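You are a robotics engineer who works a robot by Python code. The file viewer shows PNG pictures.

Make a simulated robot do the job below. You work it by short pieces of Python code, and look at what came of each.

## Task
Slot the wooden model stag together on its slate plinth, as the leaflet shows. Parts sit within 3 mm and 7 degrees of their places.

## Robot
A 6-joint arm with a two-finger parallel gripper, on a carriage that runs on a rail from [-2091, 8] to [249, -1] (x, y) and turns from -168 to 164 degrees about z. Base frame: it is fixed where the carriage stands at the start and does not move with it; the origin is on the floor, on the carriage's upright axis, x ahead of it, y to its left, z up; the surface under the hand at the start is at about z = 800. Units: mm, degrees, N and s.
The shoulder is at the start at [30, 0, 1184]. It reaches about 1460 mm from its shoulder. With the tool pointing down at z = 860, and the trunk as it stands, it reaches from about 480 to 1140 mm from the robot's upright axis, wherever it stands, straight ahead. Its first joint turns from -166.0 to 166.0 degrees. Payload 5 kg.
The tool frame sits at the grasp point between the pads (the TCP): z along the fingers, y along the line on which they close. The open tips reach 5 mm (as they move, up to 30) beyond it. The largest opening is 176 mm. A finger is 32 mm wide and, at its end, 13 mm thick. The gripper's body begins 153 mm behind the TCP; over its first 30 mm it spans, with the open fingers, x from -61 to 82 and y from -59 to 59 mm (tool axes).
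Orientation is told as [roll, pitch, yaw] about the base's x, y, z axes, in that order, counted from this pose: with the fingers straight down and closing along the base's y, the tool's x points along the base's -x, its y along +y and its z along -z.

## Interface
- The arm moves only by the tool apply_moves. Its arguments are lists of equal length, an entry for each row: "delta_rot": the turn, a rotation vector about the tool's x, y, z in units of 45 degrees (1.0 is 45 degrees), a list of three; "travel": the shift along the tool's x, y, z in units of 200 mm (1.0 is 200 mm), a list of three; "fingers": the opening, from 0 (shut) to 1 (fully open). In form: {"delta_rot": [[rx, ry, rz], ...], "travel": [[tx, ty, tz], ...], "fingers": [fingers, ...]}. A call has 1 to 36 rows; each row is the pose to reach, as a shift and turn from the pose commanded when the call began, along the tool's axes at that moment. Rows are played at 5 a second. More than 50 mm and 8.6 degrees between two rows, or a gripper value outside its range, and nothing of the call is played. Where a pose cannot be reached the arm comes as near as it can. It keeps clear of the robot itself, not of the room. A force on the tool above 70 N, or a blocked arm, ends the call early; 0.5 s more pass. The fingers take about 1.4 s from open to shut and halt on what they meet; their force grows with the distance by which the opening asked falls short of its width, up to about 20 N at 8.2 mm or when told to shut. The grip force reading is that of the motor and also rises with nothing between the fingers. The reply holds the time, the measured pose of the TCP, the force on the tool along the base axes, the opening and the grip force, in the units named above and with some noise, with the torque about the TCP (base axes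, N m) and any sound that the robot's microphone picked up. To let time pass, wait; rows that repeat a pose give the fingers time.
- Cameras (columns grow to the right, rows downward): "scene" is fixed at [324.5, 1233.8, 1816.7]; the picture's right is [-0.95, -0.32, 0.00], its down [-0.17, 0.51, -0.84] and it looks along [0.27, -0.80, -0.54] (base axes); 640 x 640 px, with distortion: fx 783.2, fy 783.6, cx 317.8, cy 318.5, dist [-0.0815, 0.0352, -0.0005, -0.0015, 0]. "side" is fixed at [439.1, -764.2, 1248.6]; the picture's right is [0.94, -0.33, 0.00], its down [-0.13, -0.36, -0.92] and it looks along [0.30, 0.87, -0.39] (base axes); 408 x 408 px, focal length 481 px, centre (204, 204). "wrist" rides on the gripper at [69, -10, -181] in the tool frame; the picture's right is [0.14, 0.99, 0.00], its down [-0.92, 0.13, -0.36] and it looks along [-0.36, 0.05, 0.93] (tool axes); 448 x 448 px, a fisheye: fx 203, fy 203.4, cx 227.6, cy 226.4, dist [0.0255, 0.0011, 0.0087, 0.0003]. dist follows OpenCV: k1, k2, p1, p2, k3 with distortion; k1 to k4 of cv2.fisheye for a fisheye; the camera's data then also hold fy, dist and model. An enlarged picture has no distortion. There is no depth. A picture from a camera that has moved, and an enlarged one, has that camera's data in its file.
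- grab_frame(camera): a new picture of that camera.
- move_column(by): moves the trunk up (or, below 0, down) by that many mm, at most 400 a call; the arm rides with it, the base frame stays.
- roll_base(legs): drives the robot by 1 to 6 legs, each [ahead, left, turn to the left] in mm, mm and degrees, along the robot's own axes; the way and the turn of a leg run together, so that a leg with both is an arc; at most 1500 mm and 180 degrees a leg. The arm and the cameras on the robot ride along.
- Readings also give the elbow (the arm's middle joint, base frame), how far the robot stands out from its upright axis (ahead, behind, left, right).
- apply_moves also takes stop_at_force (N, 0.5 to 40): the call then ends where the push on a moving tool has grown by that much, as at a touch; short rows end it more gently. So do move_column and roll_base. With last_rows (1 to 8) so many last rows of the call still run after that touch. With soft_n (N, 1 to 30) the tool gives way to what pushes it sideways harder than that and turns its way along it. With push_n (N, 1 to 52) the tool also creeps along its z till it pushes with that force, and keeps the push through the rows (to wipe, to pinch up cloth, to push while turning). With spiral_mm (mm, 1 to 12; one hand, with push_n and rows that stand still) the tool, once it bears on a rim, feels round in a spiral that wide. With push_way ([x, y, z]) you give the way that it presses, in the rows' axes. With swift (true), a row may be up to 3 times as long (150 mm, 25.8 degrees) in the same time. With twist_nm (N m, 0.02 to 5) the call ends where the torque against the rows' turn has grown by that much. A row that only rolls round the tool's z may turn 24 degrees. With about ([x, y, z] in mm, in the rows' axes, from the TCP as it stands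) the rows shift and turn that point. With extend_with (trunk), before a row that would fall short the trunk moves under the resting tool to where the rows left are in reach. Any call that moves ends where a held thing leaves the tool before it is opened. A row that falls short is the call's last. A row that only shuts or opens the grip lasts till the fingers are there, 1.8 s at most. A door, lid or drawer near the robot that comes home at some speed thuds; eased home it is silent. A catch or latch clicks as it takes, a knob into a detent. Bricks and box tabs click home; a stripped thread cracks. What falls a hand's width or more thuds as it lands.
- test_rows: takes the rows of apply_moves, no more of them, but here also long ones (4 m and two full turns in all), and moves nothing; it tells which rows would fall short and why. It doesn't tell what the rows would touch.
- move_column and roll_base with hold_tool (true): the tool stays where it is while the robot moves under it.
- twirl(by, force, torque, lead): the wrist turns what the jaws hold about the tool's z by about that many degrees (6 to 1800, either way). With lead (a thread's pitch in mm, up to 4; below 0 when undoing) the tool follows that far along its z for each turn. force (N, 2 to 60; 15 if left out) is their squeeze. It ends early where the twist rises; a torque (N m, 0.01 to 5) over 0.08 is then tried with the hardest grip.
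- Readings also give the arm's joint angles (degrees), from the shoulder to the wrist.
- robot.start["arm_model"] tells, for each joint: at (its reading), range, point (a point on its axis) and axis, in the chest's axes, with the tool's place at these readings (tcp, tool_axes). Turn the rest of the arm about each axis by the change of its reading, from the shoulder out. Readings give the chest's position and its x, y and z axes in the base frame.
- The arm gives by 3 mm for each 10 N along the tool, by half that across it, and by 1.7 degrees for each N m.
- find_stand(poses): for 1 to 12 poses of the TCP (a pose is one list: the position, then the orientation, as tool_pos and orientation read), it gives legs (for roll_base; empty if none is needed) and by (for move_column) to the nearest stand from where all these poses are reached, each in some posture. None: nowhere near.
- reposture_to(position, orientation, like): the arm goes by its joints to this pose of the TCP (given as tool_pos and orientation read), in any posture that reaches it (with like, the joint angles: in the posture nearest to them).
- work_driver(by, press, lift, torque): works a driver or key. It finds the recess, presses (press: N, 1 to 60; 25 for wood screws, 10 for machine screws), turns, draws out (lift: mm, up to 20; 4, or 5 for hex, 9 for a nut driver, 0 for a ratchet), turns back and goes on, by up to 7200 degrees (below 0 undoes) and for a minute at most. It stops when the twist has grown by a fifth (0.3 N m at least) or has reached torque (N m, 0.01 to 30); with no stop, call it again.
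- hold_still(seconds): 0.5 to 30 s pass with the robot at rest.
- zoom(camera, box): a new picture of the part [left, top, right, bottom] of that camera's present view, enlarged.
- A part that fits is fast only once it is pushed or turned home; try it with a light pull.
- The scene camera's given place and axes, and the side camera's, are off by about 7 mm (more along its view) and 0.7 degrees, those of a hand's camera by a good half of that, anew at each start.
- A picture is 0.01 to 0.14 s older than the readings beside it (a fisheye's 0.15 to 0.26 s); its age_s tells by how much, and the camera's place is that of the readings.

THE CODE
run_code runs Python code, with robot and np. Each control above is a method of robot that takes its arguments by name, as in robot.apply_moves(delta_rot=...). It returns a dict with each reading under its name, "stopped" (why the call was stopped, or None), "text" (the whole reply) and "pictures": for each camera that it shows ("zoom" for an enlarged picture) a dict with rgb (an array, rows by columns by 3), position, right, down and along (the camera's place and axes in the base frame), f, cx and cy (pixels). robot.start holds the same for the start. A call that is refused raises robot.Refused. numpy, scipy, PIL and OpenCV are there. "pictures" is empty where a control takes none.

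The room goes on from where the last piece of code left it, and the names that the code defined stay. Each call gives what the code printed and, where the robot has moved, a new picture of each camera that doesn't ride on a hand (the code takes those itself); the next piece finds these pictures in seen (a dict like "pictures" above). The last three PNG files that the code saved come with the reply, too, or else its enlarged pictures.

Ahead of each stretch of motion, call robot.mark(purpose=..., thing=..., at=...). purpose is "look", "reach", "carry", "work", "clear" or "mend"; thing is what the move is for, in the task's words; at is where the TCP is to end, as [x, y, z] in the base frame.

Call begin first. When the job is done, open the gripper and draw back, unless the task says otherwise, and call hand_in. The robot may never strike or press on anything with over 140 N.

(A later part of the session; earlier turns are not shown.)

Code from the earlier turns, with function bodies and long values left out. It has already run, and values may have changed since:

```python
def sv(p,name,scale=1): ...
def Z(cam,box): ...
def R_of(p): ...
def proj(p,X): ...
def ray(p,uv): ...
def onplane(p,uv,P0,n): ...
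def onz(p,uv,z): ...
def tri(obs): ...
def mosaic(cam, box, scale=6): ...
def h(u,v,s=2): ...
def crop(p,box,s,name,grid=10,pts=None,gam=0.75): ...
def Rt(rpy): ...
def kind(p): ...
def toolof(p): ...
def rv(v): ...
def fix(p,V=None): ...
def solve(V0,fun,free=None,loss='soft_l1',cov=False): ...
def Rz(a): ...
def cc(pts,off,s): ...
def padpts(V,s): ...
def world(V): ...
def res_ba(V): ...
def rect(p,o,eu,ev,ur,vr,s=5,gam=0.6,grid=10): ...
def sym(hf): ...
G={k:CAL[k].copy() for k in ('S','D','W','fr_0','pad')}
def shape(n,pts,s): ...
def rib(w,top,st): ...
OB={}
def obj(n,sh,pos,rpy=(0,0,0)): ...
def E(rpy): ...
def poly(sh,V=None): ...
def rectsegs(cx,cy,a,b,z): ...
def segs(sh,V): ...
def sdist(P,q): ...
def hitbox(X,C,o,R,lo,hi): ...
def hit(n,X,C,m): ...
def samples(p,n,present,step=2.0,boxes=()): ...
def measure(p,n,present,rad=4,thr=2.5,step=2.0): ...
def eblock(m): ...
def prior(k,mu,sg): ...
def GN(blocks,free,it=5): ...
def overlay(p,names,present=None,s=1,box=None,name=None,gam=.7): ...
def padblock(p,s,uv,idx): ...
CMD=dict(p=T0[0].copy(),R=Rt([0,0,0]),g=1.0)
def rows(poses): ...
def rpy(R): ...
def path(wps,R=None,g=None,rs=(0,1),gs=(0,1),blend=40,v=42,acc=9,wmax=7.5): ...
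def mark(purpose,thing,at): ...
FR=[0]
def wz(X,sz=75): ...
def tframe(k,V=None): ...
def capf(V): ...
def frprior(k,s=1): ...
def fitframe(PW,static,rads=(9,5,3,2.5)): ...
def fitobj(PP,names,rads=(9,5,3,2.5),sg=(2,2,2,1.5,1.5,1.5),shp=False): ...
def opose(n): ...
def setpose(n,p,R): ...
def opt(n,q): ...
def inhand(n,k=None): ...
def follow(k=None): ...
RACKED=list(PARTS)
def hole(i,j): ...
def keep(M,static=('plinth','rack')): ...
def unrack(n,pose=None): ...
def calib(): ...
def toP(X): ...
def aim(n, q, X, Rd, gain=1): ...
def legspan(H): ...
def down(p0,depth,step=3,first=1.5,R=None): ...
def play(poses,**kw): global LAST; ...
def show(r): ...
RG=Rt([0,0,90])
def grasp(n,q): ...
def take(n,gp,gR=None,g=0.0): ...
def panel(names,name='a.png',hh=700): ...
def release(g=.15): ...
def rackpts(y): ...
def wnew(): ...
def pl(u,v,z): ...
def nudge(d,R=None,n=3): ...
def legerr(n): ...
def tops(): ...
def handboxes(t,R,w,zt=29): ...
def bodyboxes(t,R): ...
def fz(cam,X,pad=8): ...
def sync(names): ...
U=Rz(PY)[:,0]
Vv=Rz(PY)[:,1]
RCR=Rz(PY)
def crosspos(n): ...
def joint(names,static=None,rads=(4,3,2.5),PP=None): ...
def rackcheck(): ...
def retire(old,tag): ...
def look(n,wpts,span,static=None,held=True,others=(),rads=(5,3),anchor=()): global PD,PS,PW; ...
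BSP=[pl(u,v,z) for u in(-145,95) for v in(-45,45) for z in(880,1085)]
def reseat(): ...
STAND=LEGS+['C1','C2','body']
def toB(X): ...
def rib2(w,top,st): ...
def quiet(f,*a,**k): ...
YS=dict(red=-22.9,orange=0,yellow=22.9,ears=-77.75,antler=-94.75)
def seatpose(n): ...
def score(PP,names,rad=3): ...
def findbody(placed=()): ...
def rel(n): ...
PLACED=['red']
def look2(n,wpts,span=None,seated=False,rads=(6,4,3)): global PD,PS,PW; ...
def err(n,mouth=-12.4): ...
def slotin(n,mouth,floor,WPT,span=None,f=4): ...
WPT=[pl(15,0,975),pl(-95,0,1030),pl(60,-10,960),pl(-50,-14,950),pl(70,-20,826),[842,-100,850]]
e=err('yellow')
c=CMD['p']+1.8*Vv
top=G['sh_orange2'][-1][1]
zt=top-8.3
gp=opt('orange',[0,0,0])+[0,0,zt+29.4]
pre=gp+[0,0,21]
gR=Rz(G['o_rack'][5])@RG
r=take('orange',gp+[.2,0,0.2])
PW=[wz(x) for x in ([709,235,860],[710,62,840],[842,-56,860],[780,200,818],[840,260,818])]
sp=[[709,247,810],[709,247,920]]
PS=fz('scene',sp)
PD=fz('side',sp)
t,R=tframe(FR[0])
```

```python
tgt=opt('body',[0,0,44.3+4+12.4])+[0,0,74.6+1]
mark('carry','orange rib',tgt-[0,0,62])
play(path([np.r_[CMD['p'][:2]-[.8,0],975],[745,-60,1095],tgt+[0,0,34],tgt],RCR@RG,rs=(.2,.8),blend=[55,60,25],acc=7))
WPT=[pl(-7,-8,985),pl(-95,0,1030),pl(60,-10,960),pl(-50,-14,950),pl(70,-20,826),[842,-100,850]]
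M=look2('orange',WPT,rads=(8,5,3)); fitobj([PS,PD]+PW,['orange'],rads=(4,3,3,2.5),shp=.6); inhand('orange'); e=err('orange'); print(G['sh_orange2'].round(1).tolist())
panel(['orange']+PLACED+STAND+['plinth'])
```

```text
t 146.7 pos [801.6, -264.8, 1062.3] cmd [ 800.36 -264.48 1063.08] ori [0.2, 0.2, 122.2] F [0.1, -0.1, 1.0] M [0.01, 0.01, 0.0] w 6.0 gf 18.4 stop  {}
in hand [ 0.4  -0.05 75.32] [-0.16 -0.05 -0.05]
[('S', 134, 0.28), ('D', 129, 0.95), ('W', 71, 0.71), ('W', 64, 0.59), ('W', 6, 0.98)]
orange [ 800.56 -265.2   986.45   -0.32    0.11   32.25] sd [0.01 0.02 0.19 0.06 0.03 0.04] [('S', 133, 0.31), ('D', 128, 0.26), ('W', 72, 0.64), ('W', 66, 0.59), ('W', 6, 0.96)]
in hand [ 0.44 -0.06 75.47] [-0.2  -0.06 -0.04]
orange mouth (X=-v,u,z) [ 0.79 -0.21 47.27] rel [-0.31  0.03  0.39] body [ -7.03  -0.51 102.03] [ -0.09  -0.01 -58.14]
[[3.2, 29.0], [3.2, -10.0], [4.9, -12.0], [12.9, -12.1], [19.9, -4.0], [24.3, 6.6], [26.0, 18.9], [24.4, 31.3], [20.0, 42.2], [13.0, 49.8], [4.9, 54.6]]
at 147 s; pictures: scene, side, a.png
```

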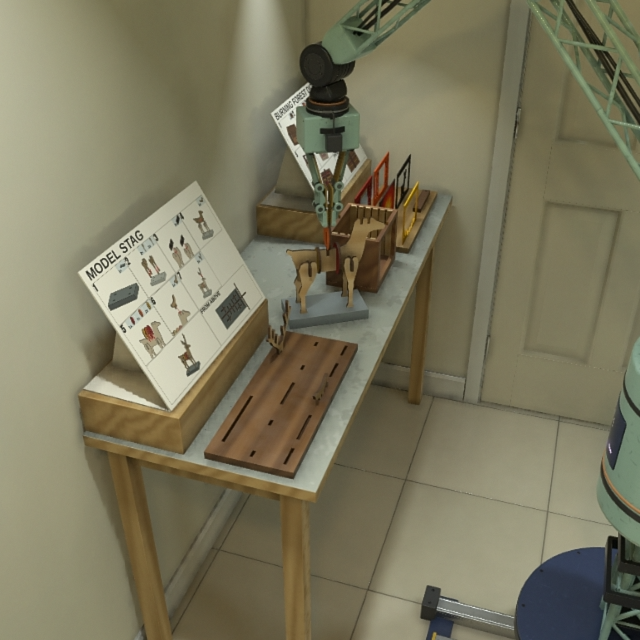

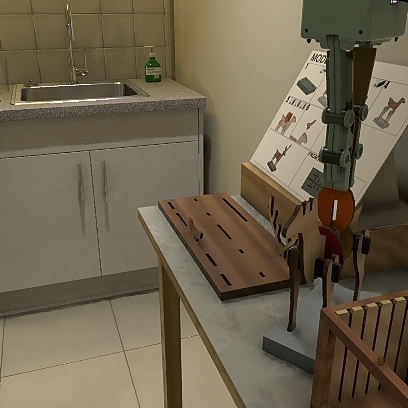

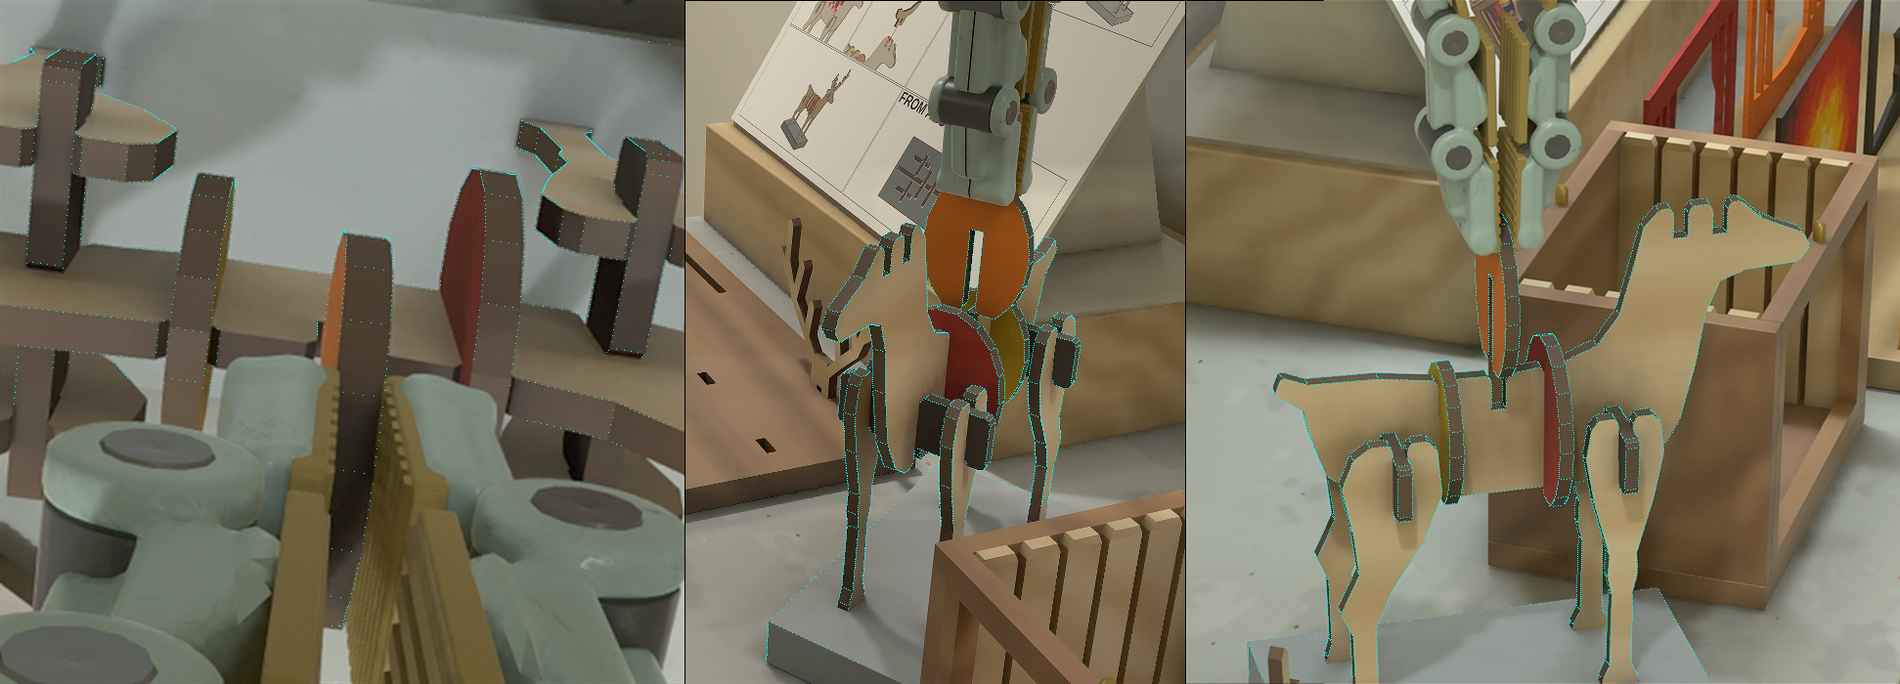

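```python
mark('work','orange rib',CMD['p']-[0,0,61])
print(slotin('orange',-12.1,27.5,WPT,f=3))
panel(['orange']+PLACED+STAND+['plinth'])
```

```text
orange mouth (X=-v,u,z) [ 0.79 -0.21 47.57] rel [-0.31  0.03  0.39] body [ -7.03  -0.51 102.03] [ -0.09  -0.01 -58.14]
t 148.4 pos [800.2, -264.2, 1044.7] cmd [ 800.19 -263.93 1045.01] ori [0.2, 0.1, 122.2] F [0.6, 0.8, -0.2] M [0.0, 0.0, 0.02] w 6.0 gf 18.6 stop  {}
in hand [ 0.25 -0.03 74.9 ] [-0.11 -0.02 -0.04]
[('S', 123, 0.35), ('D', 90, 0.27), ('W', 71, 0.69), ('W', 68, 0.49)]
orange mouth (X=-v,u,z) [-0.45  0.26 30.39] rel [-0.28  0.    0.23] body [ -6.55  -0.5  102.04] [ -0.1    0.03 -57.97]
t 151.6 pos [800.8, -263.7, 1000.6] cmd [ 800.36 -264.2  1000.64] ori [0.1, 0.2, 122.2] F [-0.3, 0.1, -0.4] M [-0.02, -0.04, 0.0] w 6.0 gf 18.8 stop stopped in row 13: the force on the tool changed by as much as was asked; the commanded pose now lies on the row's line, as far along as the tool got {}
in hand [ 0.12  0.11 74.56] [-0.12  0.12 -0.03]
[('S', 77, 0.28), ('D', 42, 0.28), ('W', 74, 0.51), ('W', 32, 0.4)]
orange mouth (X=-v,u,z) [ -0.05   0.27 -13.56] rel [-0.17  0.1  -0.14] body [ -6.46  -0.36 102.02] [ -0.09  -0.12 -57.63]
orange notch top in body [-0.18  0.34 27.51] rel [-0.17  0.1  -0.14]
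True
at 152 s; pictures: scene, side, a.png
```

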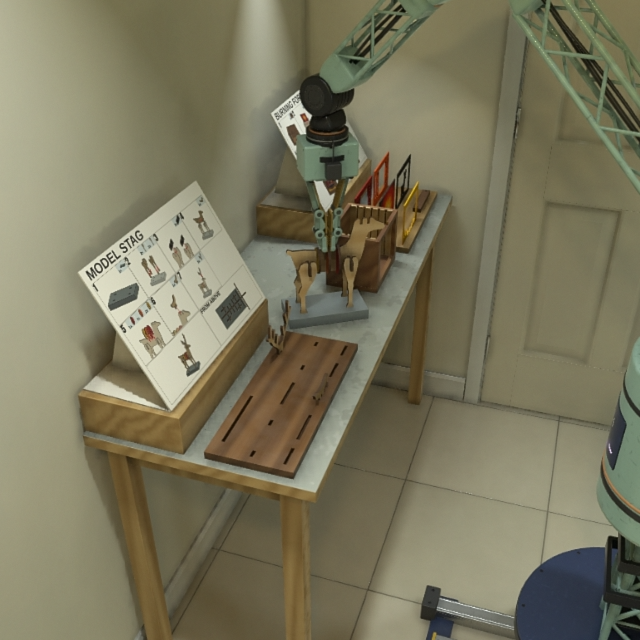

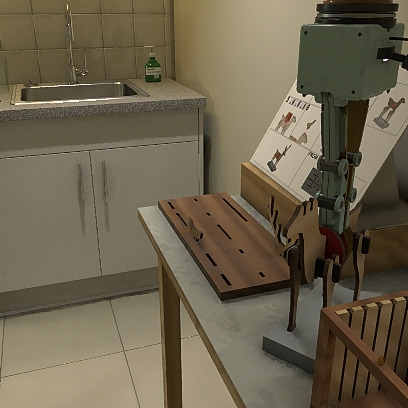

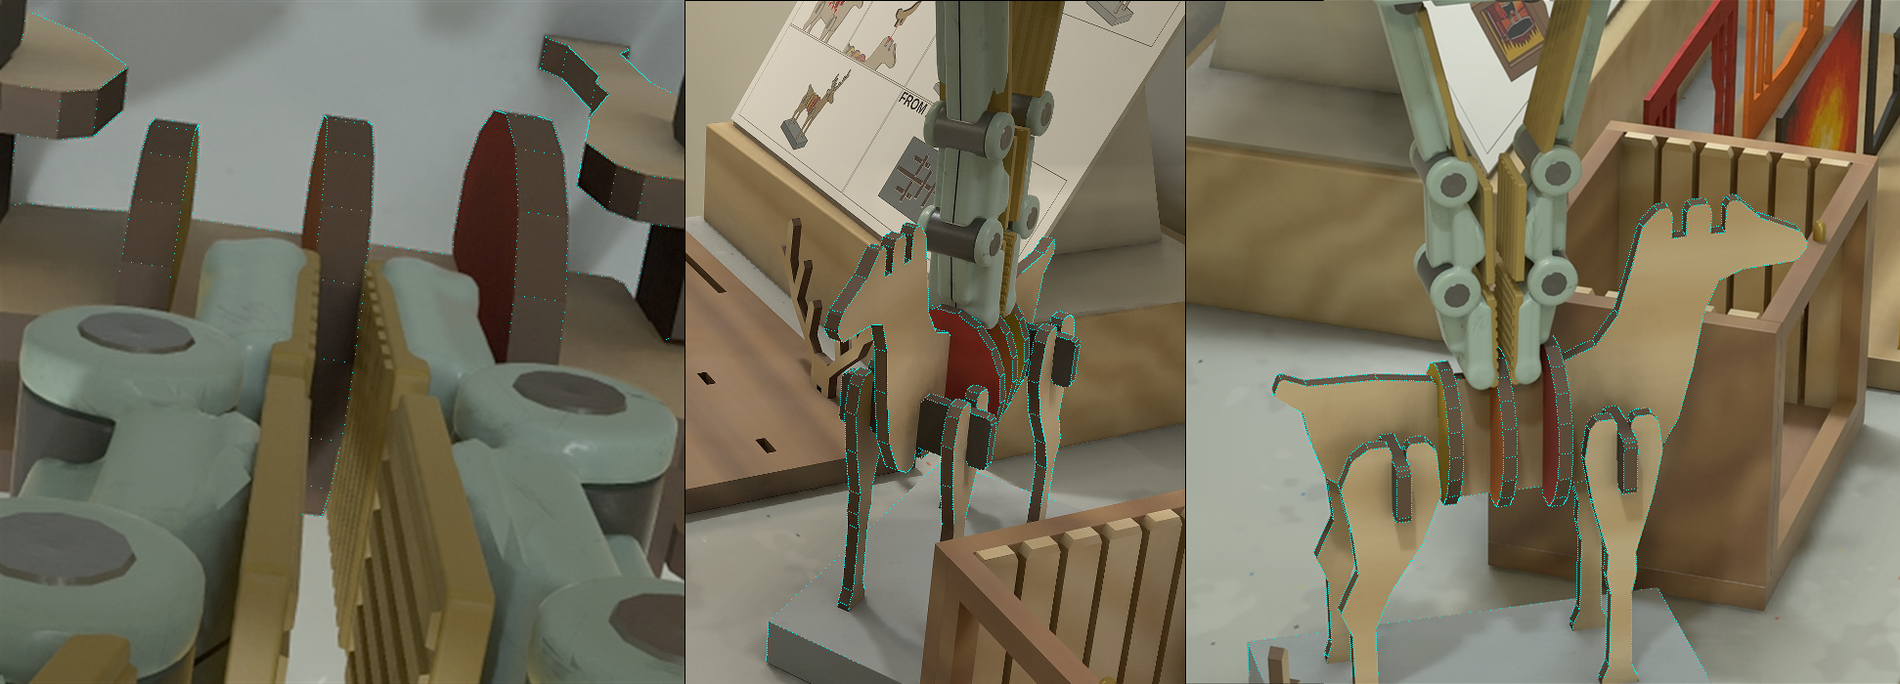

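```python
PLACED.append('orange')
mark('clear','orange rib',CMD['p']+[0,0,45])
r=play([(CMD['p']+[0,0,.5],CMD['R'],.071)])
assert r['gripper_width']>9 and r['grasp_force']<3
gp=opt('ears',[0,23,0])+[0,0,36]; pre=gp+[0,0,34]; gR=Rz(G['o_rack'][5])@RG
mark('reach','ears',gp)
play(path([CMD['p']+[0,0,55],gp+[0,0,130],pre],gR,.14,rs=(.2,.82),gs=(.2,.55),blend=[26,55]))
wnew(); PW=[wz(x) for x in ([709,55,840],[842,-56,860],[780,0,818],[710,-130,818],[790,-260,950])]
M=fitframe(PW,['plinth','rack']+RACKED); print(pre)
PS=fz('scene',BSP); PD=fz('side',BSP); findbody(PLACED); quiet(fitobj,[PS,PD],PLACED,rads=(3,2.5)); [rel(n) for n in PLACED]
panel(STAND+PLACED+['ears','rack'],hh=700)
```

```text
t 152.4 pos [800.6, -263.2, 1000.7] cmd [ 800.36 -264.2  1001.14] ori [0.2, 0.2, 122.2] F [0.5, -0.1, 0.8] M [0.0, 0.0, 0.02] w 11.7 gf 0.0 stop  {}
t 156.4 pos [710.5, 86.7, 887.3] cmd [709.36  85.62 886.97] ori [0.2, 0.0, 90.3] F [0.2, 0.0, 0.1] M [0.0, 0.07, -0.02] w 24.1 gf 0.0 stop  {}
frame 47 tool [709.45  87.43 886.77] [ 0.17 -0.03 90.34]
tool fit [708.39  85.73 886.58] [ 0.16 -0.02 90.3 ] sd [0.09 0.05 0.05 0.01 0.02 0.01] n 611 res 0.22
[709.36  85.62 886.97]
body [ -6.87  -0.27 102.01] [ -0.09   0.01 -57.66] score 342
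red notch top in body [  1.19 -26.09  29.12] rel [ 0.09 -0.4  -0.08]
yellow notch top in body [ 0.07 22.78 27.57] rel [-0.21 -0.51 -0.17]
orange notch top in body [-0.03 -0.72 27.83] rel [-0.15 -0.39  0.27]
at 156 s; pictures: scene, side, a.png
```

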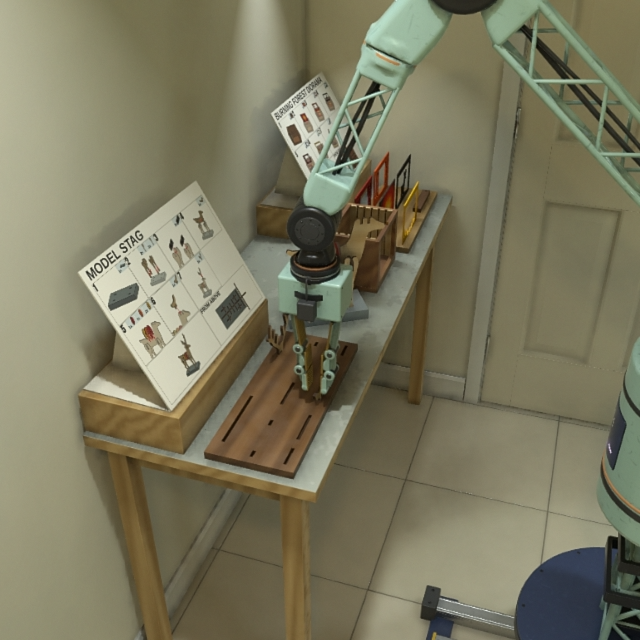

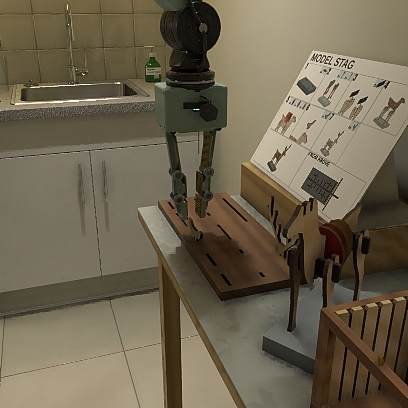

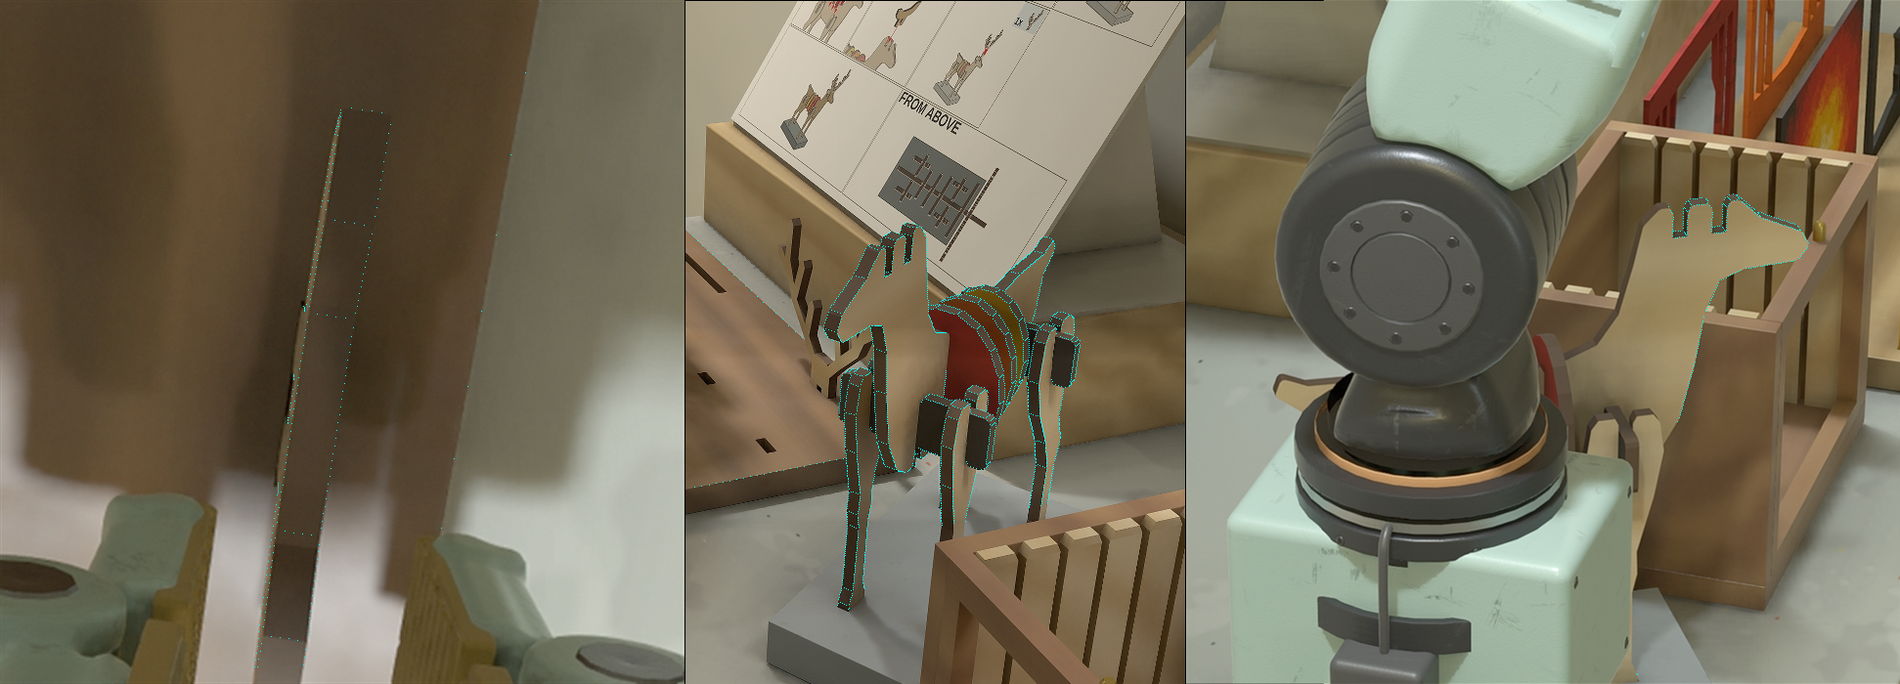

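```python
seatpose('red')
r=take('ears',gp+[-.2,0,0])
assert 4<r['gripper_width']<7
tgt=opt('body',[0,YS['ears'],112.4+4+12])+23*Vv+[0,0,36+1]
mark('carry','ears',tgt-[0,0,37])
play(path([np.r_[CMD['p'][:2],975],[712,-130,1125],tgt+[0,0,32],tgt],RCR@RG,rs=(.2,.8),blend=[75,55,25],acc=7))
WPT=[pl(-85,-8,1040),pl(-120,0,1020),pl(-20,-10,970),pl(45,-10,950),pl(-60,-24,900),pl(70,-20,826),[842,-100,850]]
M=look2('ears',WPT,rads=(8,5,3)); e=err('ears'); [rel(n) for n in PLACED]
panel(['ears']+PLACED+STAND+['plinth'])
p,R=opose('ears'); sv(rect(PD,p-3*R[:,0],R[:,1],R[:,2],(-45,45),(-35,35),10,.6,grid=5),'b.png'); print(G['sh_ears'].round(1).tolist())
```

```text
t 158.2 pos [711.2, 85.5, 852.9] cmd [709.84  85.54 853.25] ori [0.2, 0.0, 90.3] F [0.2, 0.6, -0.4] M [-0.02, -0.02, -0.02] w 5.7 gf 19.0 stop  {}
t 162.4 pos [723.2, -286.6, 1090.8] cmd [ 722.45 -286.31 1092.29] ori [0.1, -0.2, 122.4] F [-0.5, 1.4, -0.6] M [0.01, 0.0, -0.02] w 5.7 gf 19.0 stop  {}
in hand [22.63  0.14 36.77] [-0.14  0.22  0.09]
[('S', 26, 0.77), ('D', 111, 0.85), ('W', 75, 0.38), ('W', 77, 0.33), ('W', 60, 0.39)]
ears mouth (X=-v,u,z) [ -0.16   1.03 116.57] rel [-0.01  0.36  0.22] body [ -6.88  -0.25 102.01] [ -0.1    0.03 -57.65]
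red notch top in body [ -0.07 -23.07  27.5 ] rel [-0.1  -0.04  0.06]
yellow notch top in body [ 0.02 22.83 27.49] rel [-0.23 -0.18  0.1 ]
orange notch top in body [-0.19 -0.1  27.51] rel [-0.15 -0.15  0.01]
[[3.1, 6.7], [3.2, -9.0], [5.0, -12.0], [12.2, -12.0], [12.9, 8.8], [26.1, 11.0], [36.0, 19.2], [39.9, 30.0], [26.9, 29.1], [14.5, 21.2]]
at 162 s; pictures: scene, side, a.png, b.png
```

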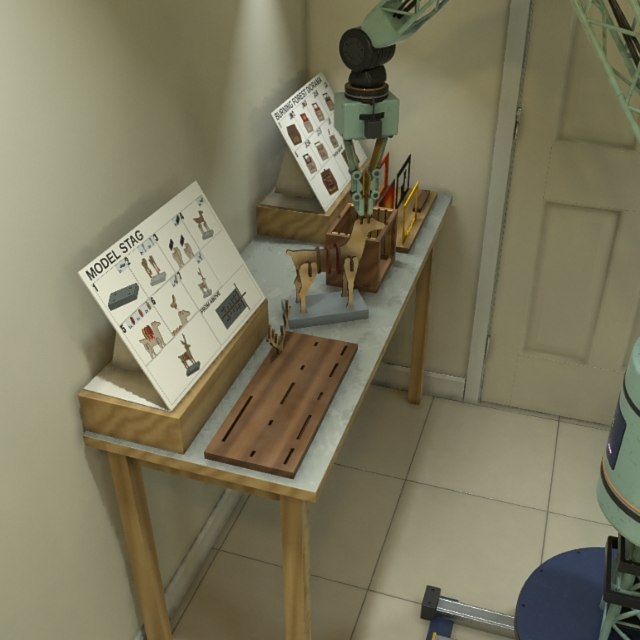

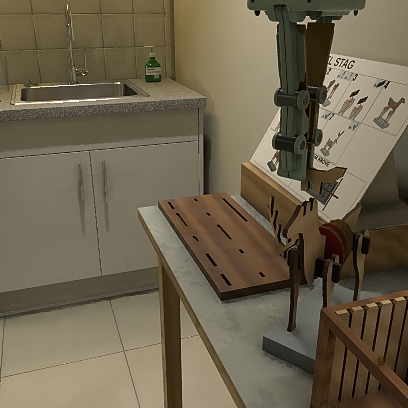

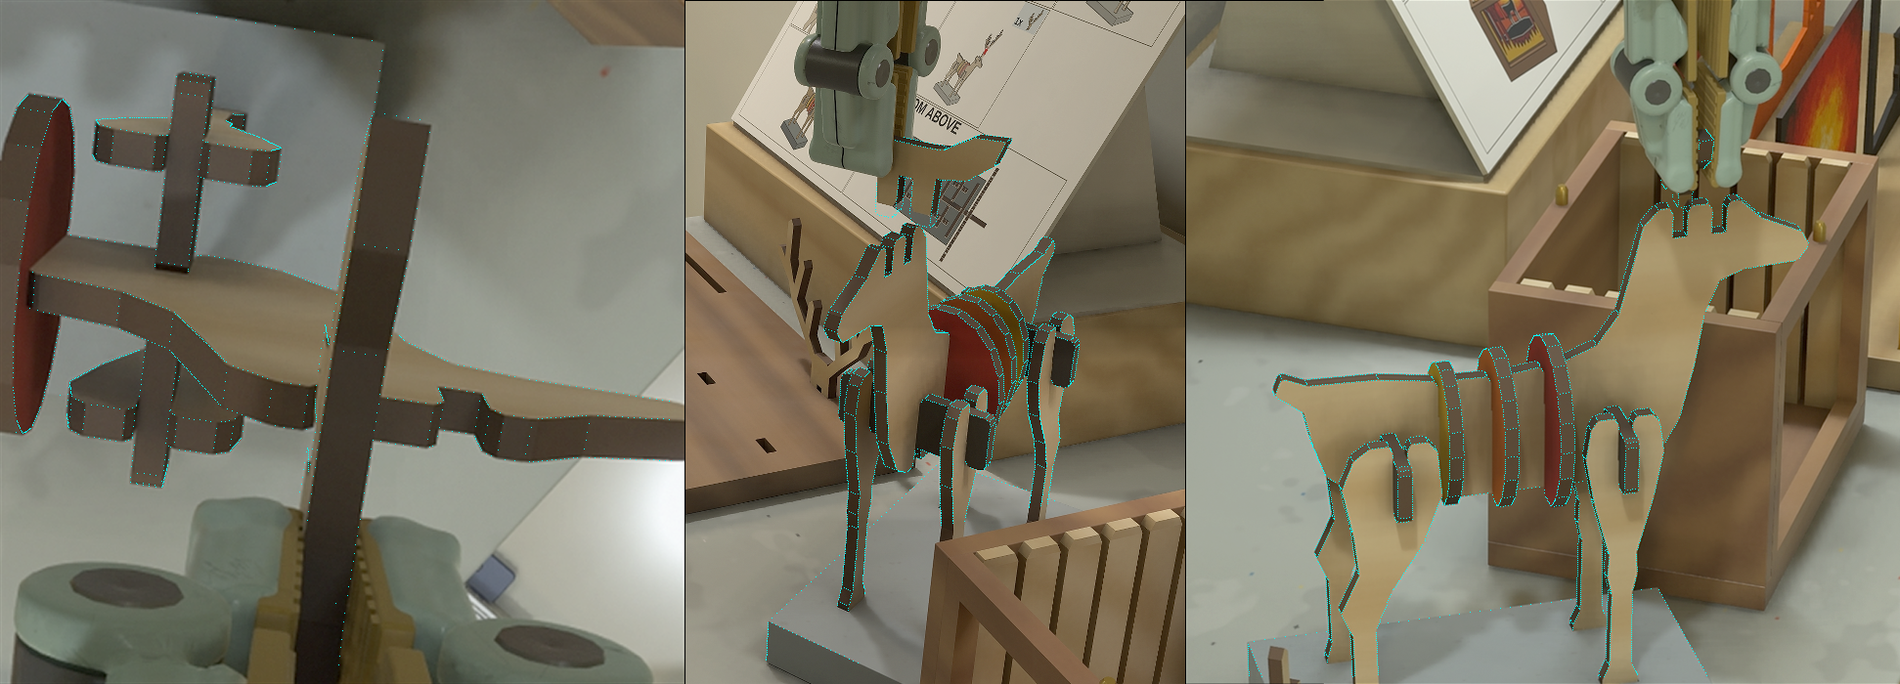

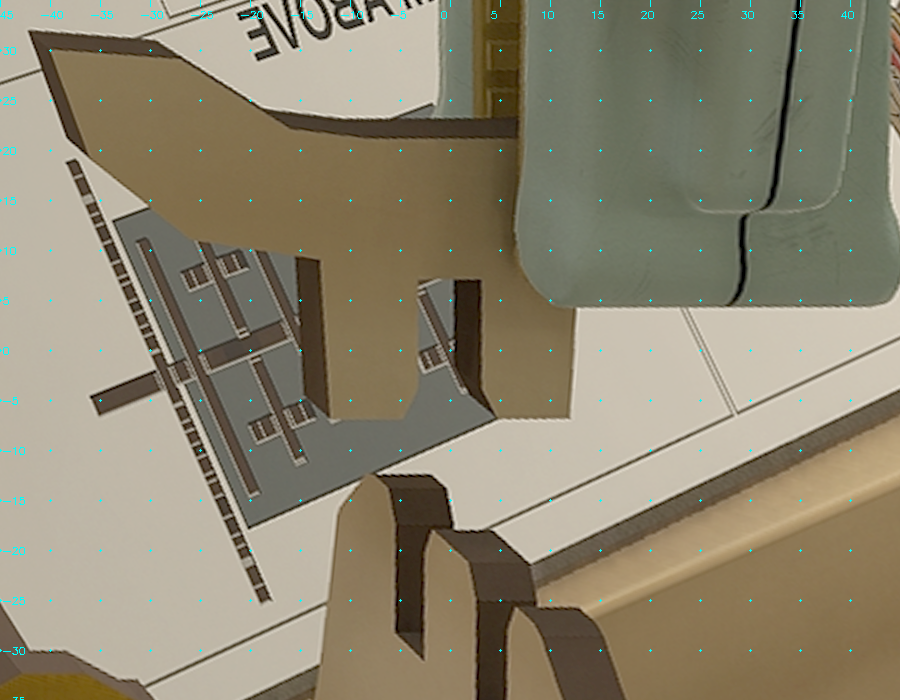

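```python
shape('ears2',[(3.15,7.0),(3.15,-3.8),(4.75,-6.8),(12,-6.8),(13,9),(25,11),(36,19.5),(40,30),(27,29.2),(16,22.2),(7,21.2)],True); OB['ears']='ears2'
fitobj([PS,PD]+PW,['ears'],rads=(4,3,2.5)); inhand('ears')
print(G['sh_body2'][[6,7,12,13]].round(2).tolist())
FLH=G['sh_body2'][[6,7,12,13],1].mean(); YS['ears']=G['sh_body2'][[12,13],0].mean(); YS['antler']=G['sh_body2'][[6,7],0].mean()
mark('work','ears',CMD['p']-[0,0,37])
print(slotin('ears',-6.8,FLH,WPT,f=3))
panel(['ears']+PLACED+STAND+['plinth'])
```

```text
ears [ 735.69 -305.02 1055.8     0.04    0.33   32.59] sd [0.02 0.02 0.02 0.04 0.05 0.03] [('S', 23, 0.89), ('D', 110, 0.46), ('W', 72, 0.44), ('W', 74, 0.37), ('W', 59, 0.39)]
in hand [22.64  0.09 36.83] [-0.12  0.1   0.12]
[[-97.88, 98.34], [-91.57, 98.35], [-80.95, 98.31], [-74.54, 98.45]]
ears mouth (X=-v,u,z) [ -0.15   1.12 122.11] rel [0.02 0.24 0.25] body [ -6.88  -0.25 102.01] [ -0.1    0.03 -57.65]
t 164.2 pos [722.9, -286.8, 1070.9] cmd [ 721.84 -286.82 1070.54] ori [0.1, -0.1, 122.4] F [-0.5, -0.1, -0.1] M [-0.02, 0.0, 0.01] w 5.7 gf 19.7 stop  {}
in hand [22.04  0.09 36.37] [-0.05  0.06  0.19]
[('S', 22, 0.74), ('D', 86, 0.4), ('W', 78, 0.54), ('W', 81, 0.37), ('W', 61, 0.53)]
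ears mouth (X=-v,u,z) [ -1.1    0.04 100.22] rel [0.05 0.15 0.28] body [ -6.89  -0.26 102.01] [ -0.1    0.02 -57.66]
t 166.1 pos [723.6, -287.6, 1055.3] cmd [ 722.26 -287.47 1055.33] ori [0.1, -0.1, 122.4] F [0.0, 0.0, 1.2] M [-0.02, -0.02, 0.0] w 5.7 gf 19.5 stop stopped in row 6: the force on the tool changed by as much as was asked; the commanded pose now lies on the row's line, as far along as the tool got {}
in hand [22.35  0.01 34.86] [-1.3  -0.44  0.03]
[('S', 20, 0.51), ('D', 81, 0.39), ('W', 75, 0.22), ('W', 74, 0.19), ('W', 59, 0.27)]
ears mouth (X=-v,u,z) [-0.02  0.03 84.31] rel [-1.05 -0.05  0.11] body [ -6.64  -0.54 102.21] [  0.26  -0.18 -57.6 ]
ears notch top in body [ -0.27 -77.73  98.11] rel [-1.05 -0.05  0.11]
True
at 166 s; pictures: scene, side, a.png
```

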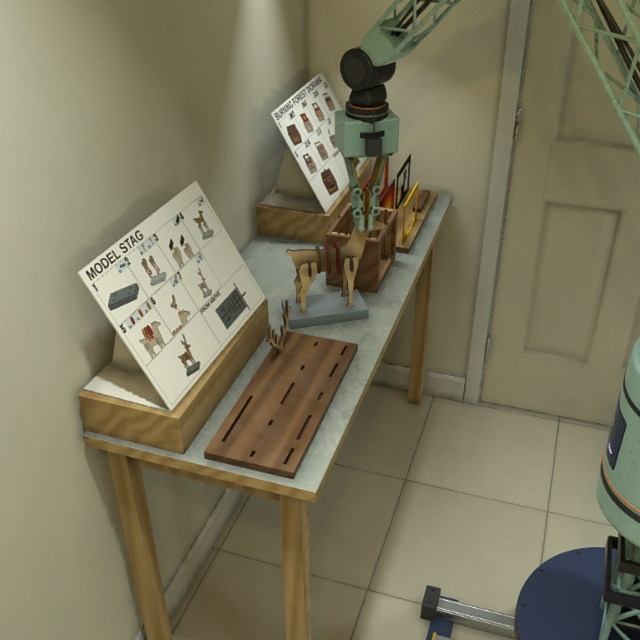

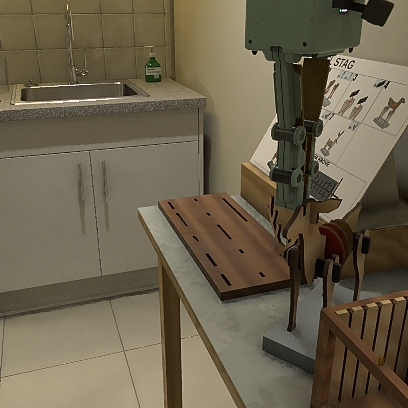

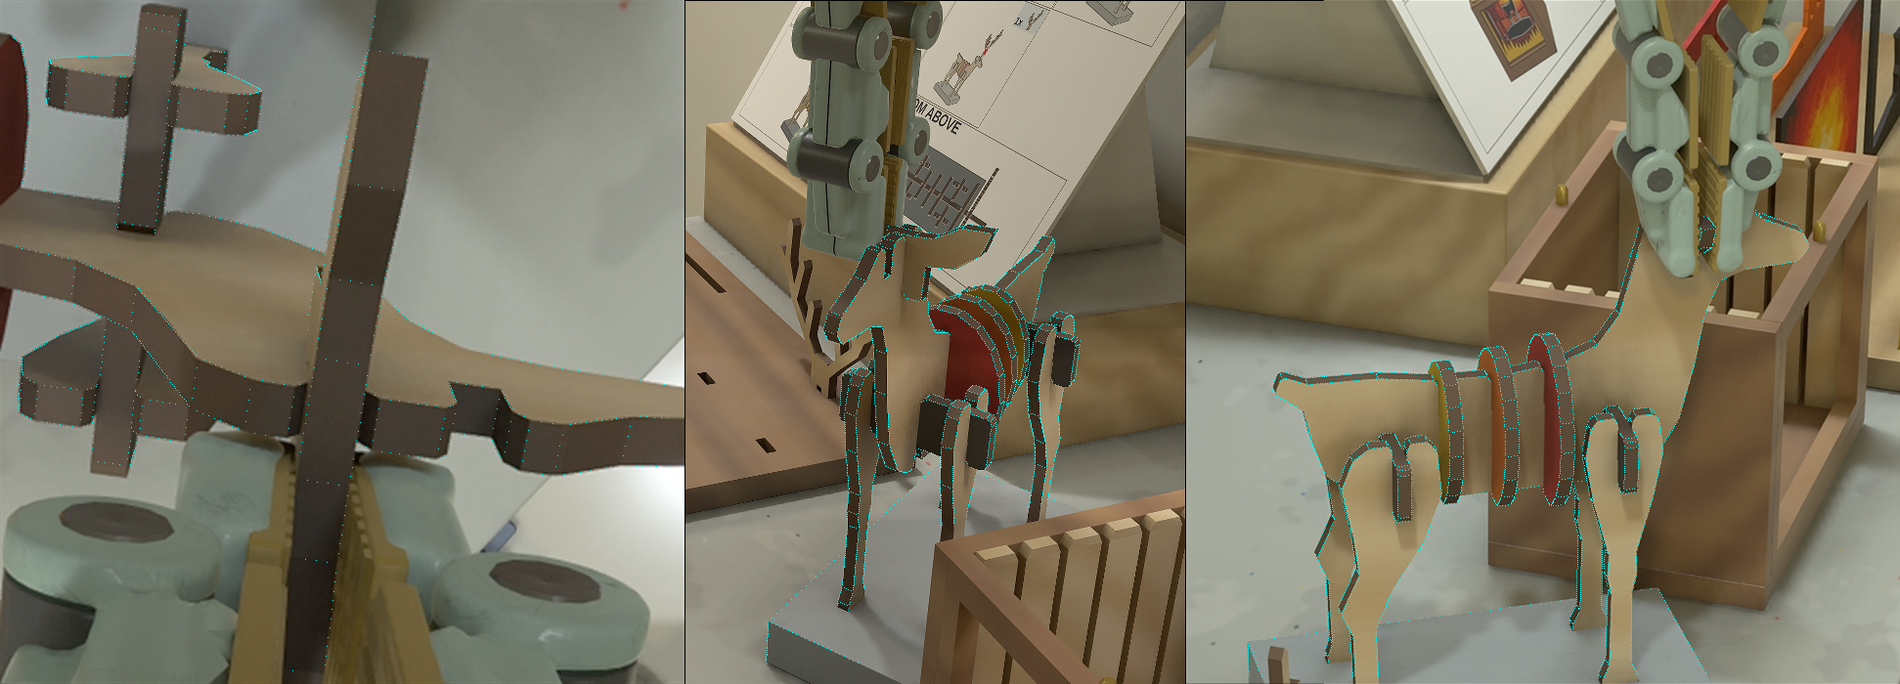

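```python
PLACED.append('ears')
mark('clear','ears',CMD['p']+[0,0,45]); release(.085)
gp=opt('antler',[0,25,0])+[0,0,58]; pre=gp+[0,0,60]; gR=Rz(G['o_rack'][5])@RG
mark('reach','antlers',gp)
play(path([CMD['p']+[0,0,55]+2*Vv,gp+[0,0,150],pre],gR,.14,rs=(.22,.8),gs=(.2,.55),blend=[26,55]))
wnew(); PW=[wz(x) for x in ([842,-70,870],[842,-120,900],[780,-100,818],[710,-130,818],[790,-260,950],[840,-215,900])]
PS=fz('scene',BSP); PD=fz('side',BSP); findbody(PLACED); quiet(fitobj,[PS,PD],PLACED,rads=(3,2.5),sg=(.5,.5,.5,1,1,1)); [rel(n) for n in PLACED]
a_,b_,OLD=quiet(rackcheck); print({n:(G['o_'+n]-OLD[n]).round(2).tolist() for n in OLD})
M=fitframe(PW,['plinth','rack']+RACKED); print(pre)
panel(STAND+PLACED+['antler','rack'],hh=700)
```

```text
t 166.7 pos [723.5, -287.6, 1055.2] cmd [ 722.26 -287.47 1055.33] ori [0.1, -0.1, 122.4] F [0.0, -0.1, -0.1] M [0.0, 0.01, -0.01] w 14.7 gf 0.1 stop  {'mean force': [-0.12, 0.1, 0.25]}
t 170.2 pos [843.1, -31.2, 933.3] cmd [841.58 -31.66 935.2 ] ori [0.0, 0.2, 90.3] F [-0.8, -0.4, -0.4] M [0.02, 0.01, -0.01] w 25.2 gf 0.1 stop  {}
frame 51 tool [842.27 -29.72 933.31] [-0.09  0.15 90.33]
body [ -6.92  -0.23 101.94] [ -0.09   0.01 -57.56] score 428
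red notch top in body [ -0.02 -23.1   27.43] rel [-0.21  0.09  0.11]
yellow notch top in body [ 0.05 22.77 27.5 ] rel [-0.36 -0.03 -0.03]
orange notch top in body [-0.2  -0.15 27.53] rel [-0.19  0.02 -0.07]
ears notch top in body [ -0.16 -77.84  98.13] rel [ 0.01 -0.05  0.03]
{'rack': [0.0, -0.01, -0.0, 0.0, 0.01, -0.0], 'antler': [0.01, -0.0, -0.02, 0.0, -0.02, -0.01]}
tool fit [841.77 -30.67 932.61] [ 0.11  0.24 90.42] sd [0.06 0.05 0.06 0.01 0.01 0.01] n 557 res 0.30
[841.58 -31.66 935.2 ]
at 170 s; pictures: scene, side, a.png
```

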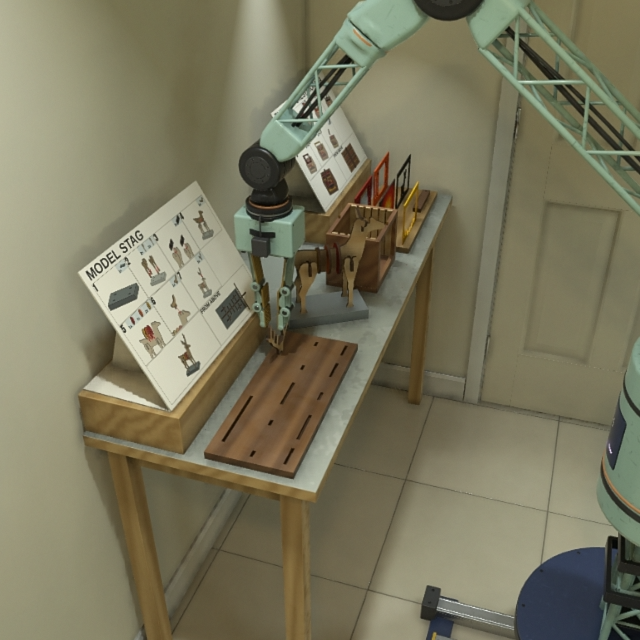

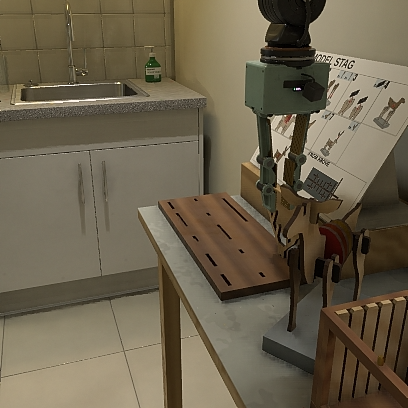

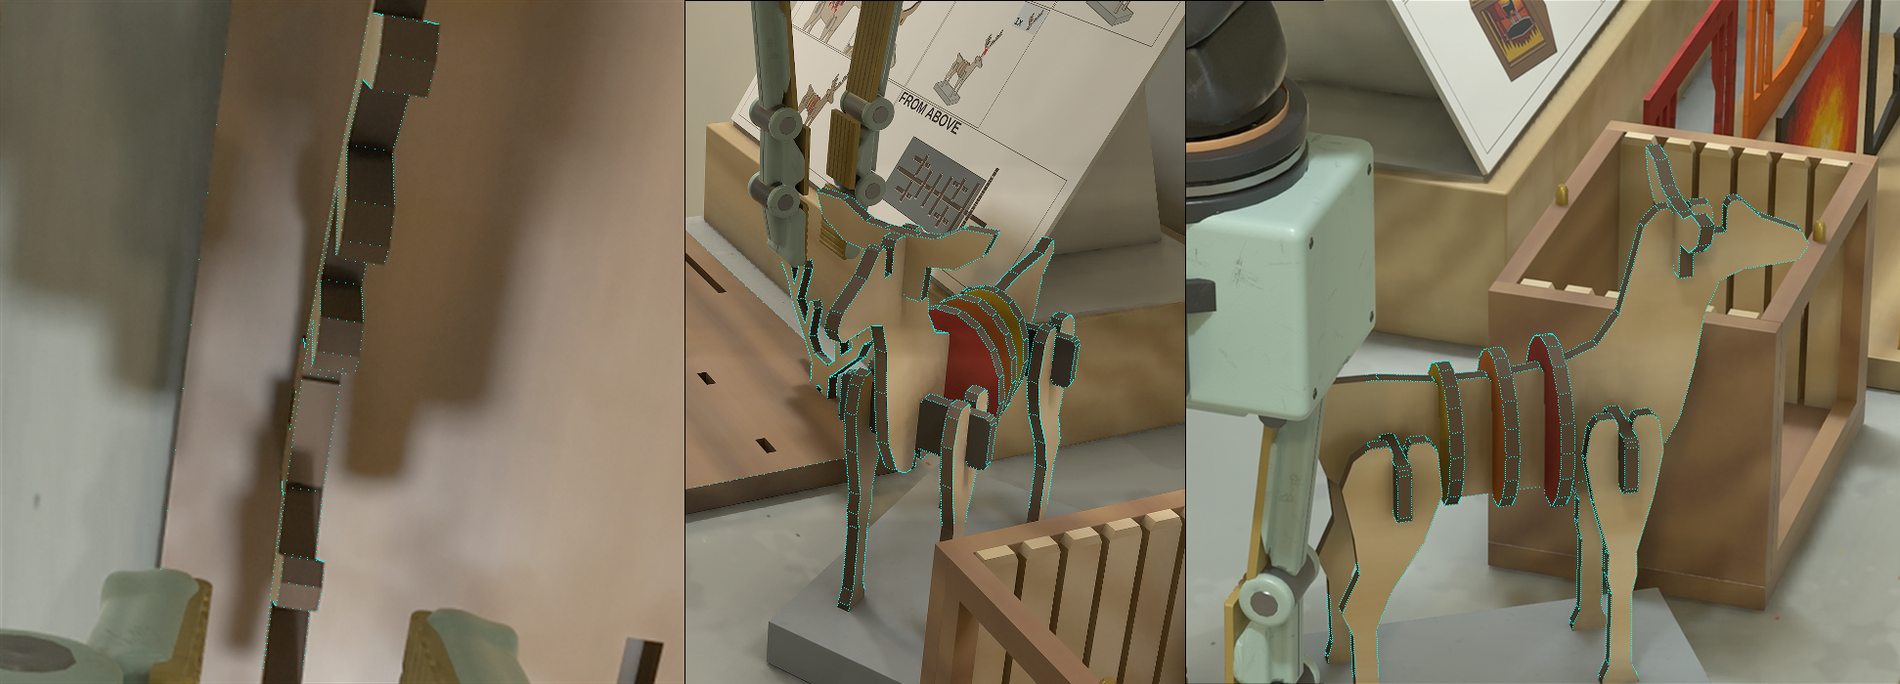

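```python
r=take('antler',gp+[0,0,0.3])
assert 4<r['gripper_width']<7
tgt=opt('body',[0,YS['antler'],112.4+3+12])+25*Vv+[0,0,58+1]
mark('carry','antlers',tgt-[0,0,32])
play(path([np.r_[CMD['p'][:2],1050],[785,-140,1152],tgt+[0,0,36],tgt],RCR@RG,rs=(.25,.8),blend=[70,55,25],acc=7))
ASP=[pl(u,v,z) for u in(-145,95) for v in(-70,70) for z in(880,1150)]
WPT=[pl(-102,-12,1050),pl(-102,-45,1130),pl(-20,-10,970),pl(45,-10,950),pl(-60,-24,900),pl(70,-20,826)]
M=look2('antler',WPT,ASP,rads=(8,5,3)); e=err('antler')
panel(['antler']+PLACED+STAND+['plinth'])
p,R=opose('antler'); sv(rect(PD,p-3*R[:,0],R[:,1],R[:,2],(-45,45),(-35,45),9,.6,grid=5),'b.png'); print(G['sh_antler'][:6].round(1).tolist())
```

```text
t 172.2 pos [842.9, -31.6, 874.2] cmd [841.44 -32.35 877.31] ori [-0.1, 0.2, 90.3] F [0.5, 0.1, 0.7] M [0.02, -0.04, 0.0] w 6.0 gf 19.1 stop  {}
t 176.2 pos [708.9, -294.5, 1111.3] cmd [ 707.07 -293.86 1113.25] ori [0.0, -0.1, 122.5] F [0.2, -0.5, 0.4] M [0.0, 0.01, 0.0] w 6.0 gf 19.1 stop  {}
in hand [25.09 -0.21 56.93] [ 0.05 -0.58 -0.21]
[('S', 169, 0.41), ('D', 297, 0.69), ('W', 204, 0.25), ('W', 192, 0.3), ('W', 192, 0.25)]
antler mouth (X=-v,u,z) [  0.39   1.39 114.3 ] rel [ 0.25 -0.63 -0.11] body [ -6.94  -0.23 101.94] [ -0.09   0.02 -57.56]
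[[3.2, 2.6], [3.2, -9.0], [5.0, -12.0], [12.2, -12.0], [12.0, 15.2], [44.8, 45.6]]
at 176 s; pictures: scene, side, a.png, b.png
```

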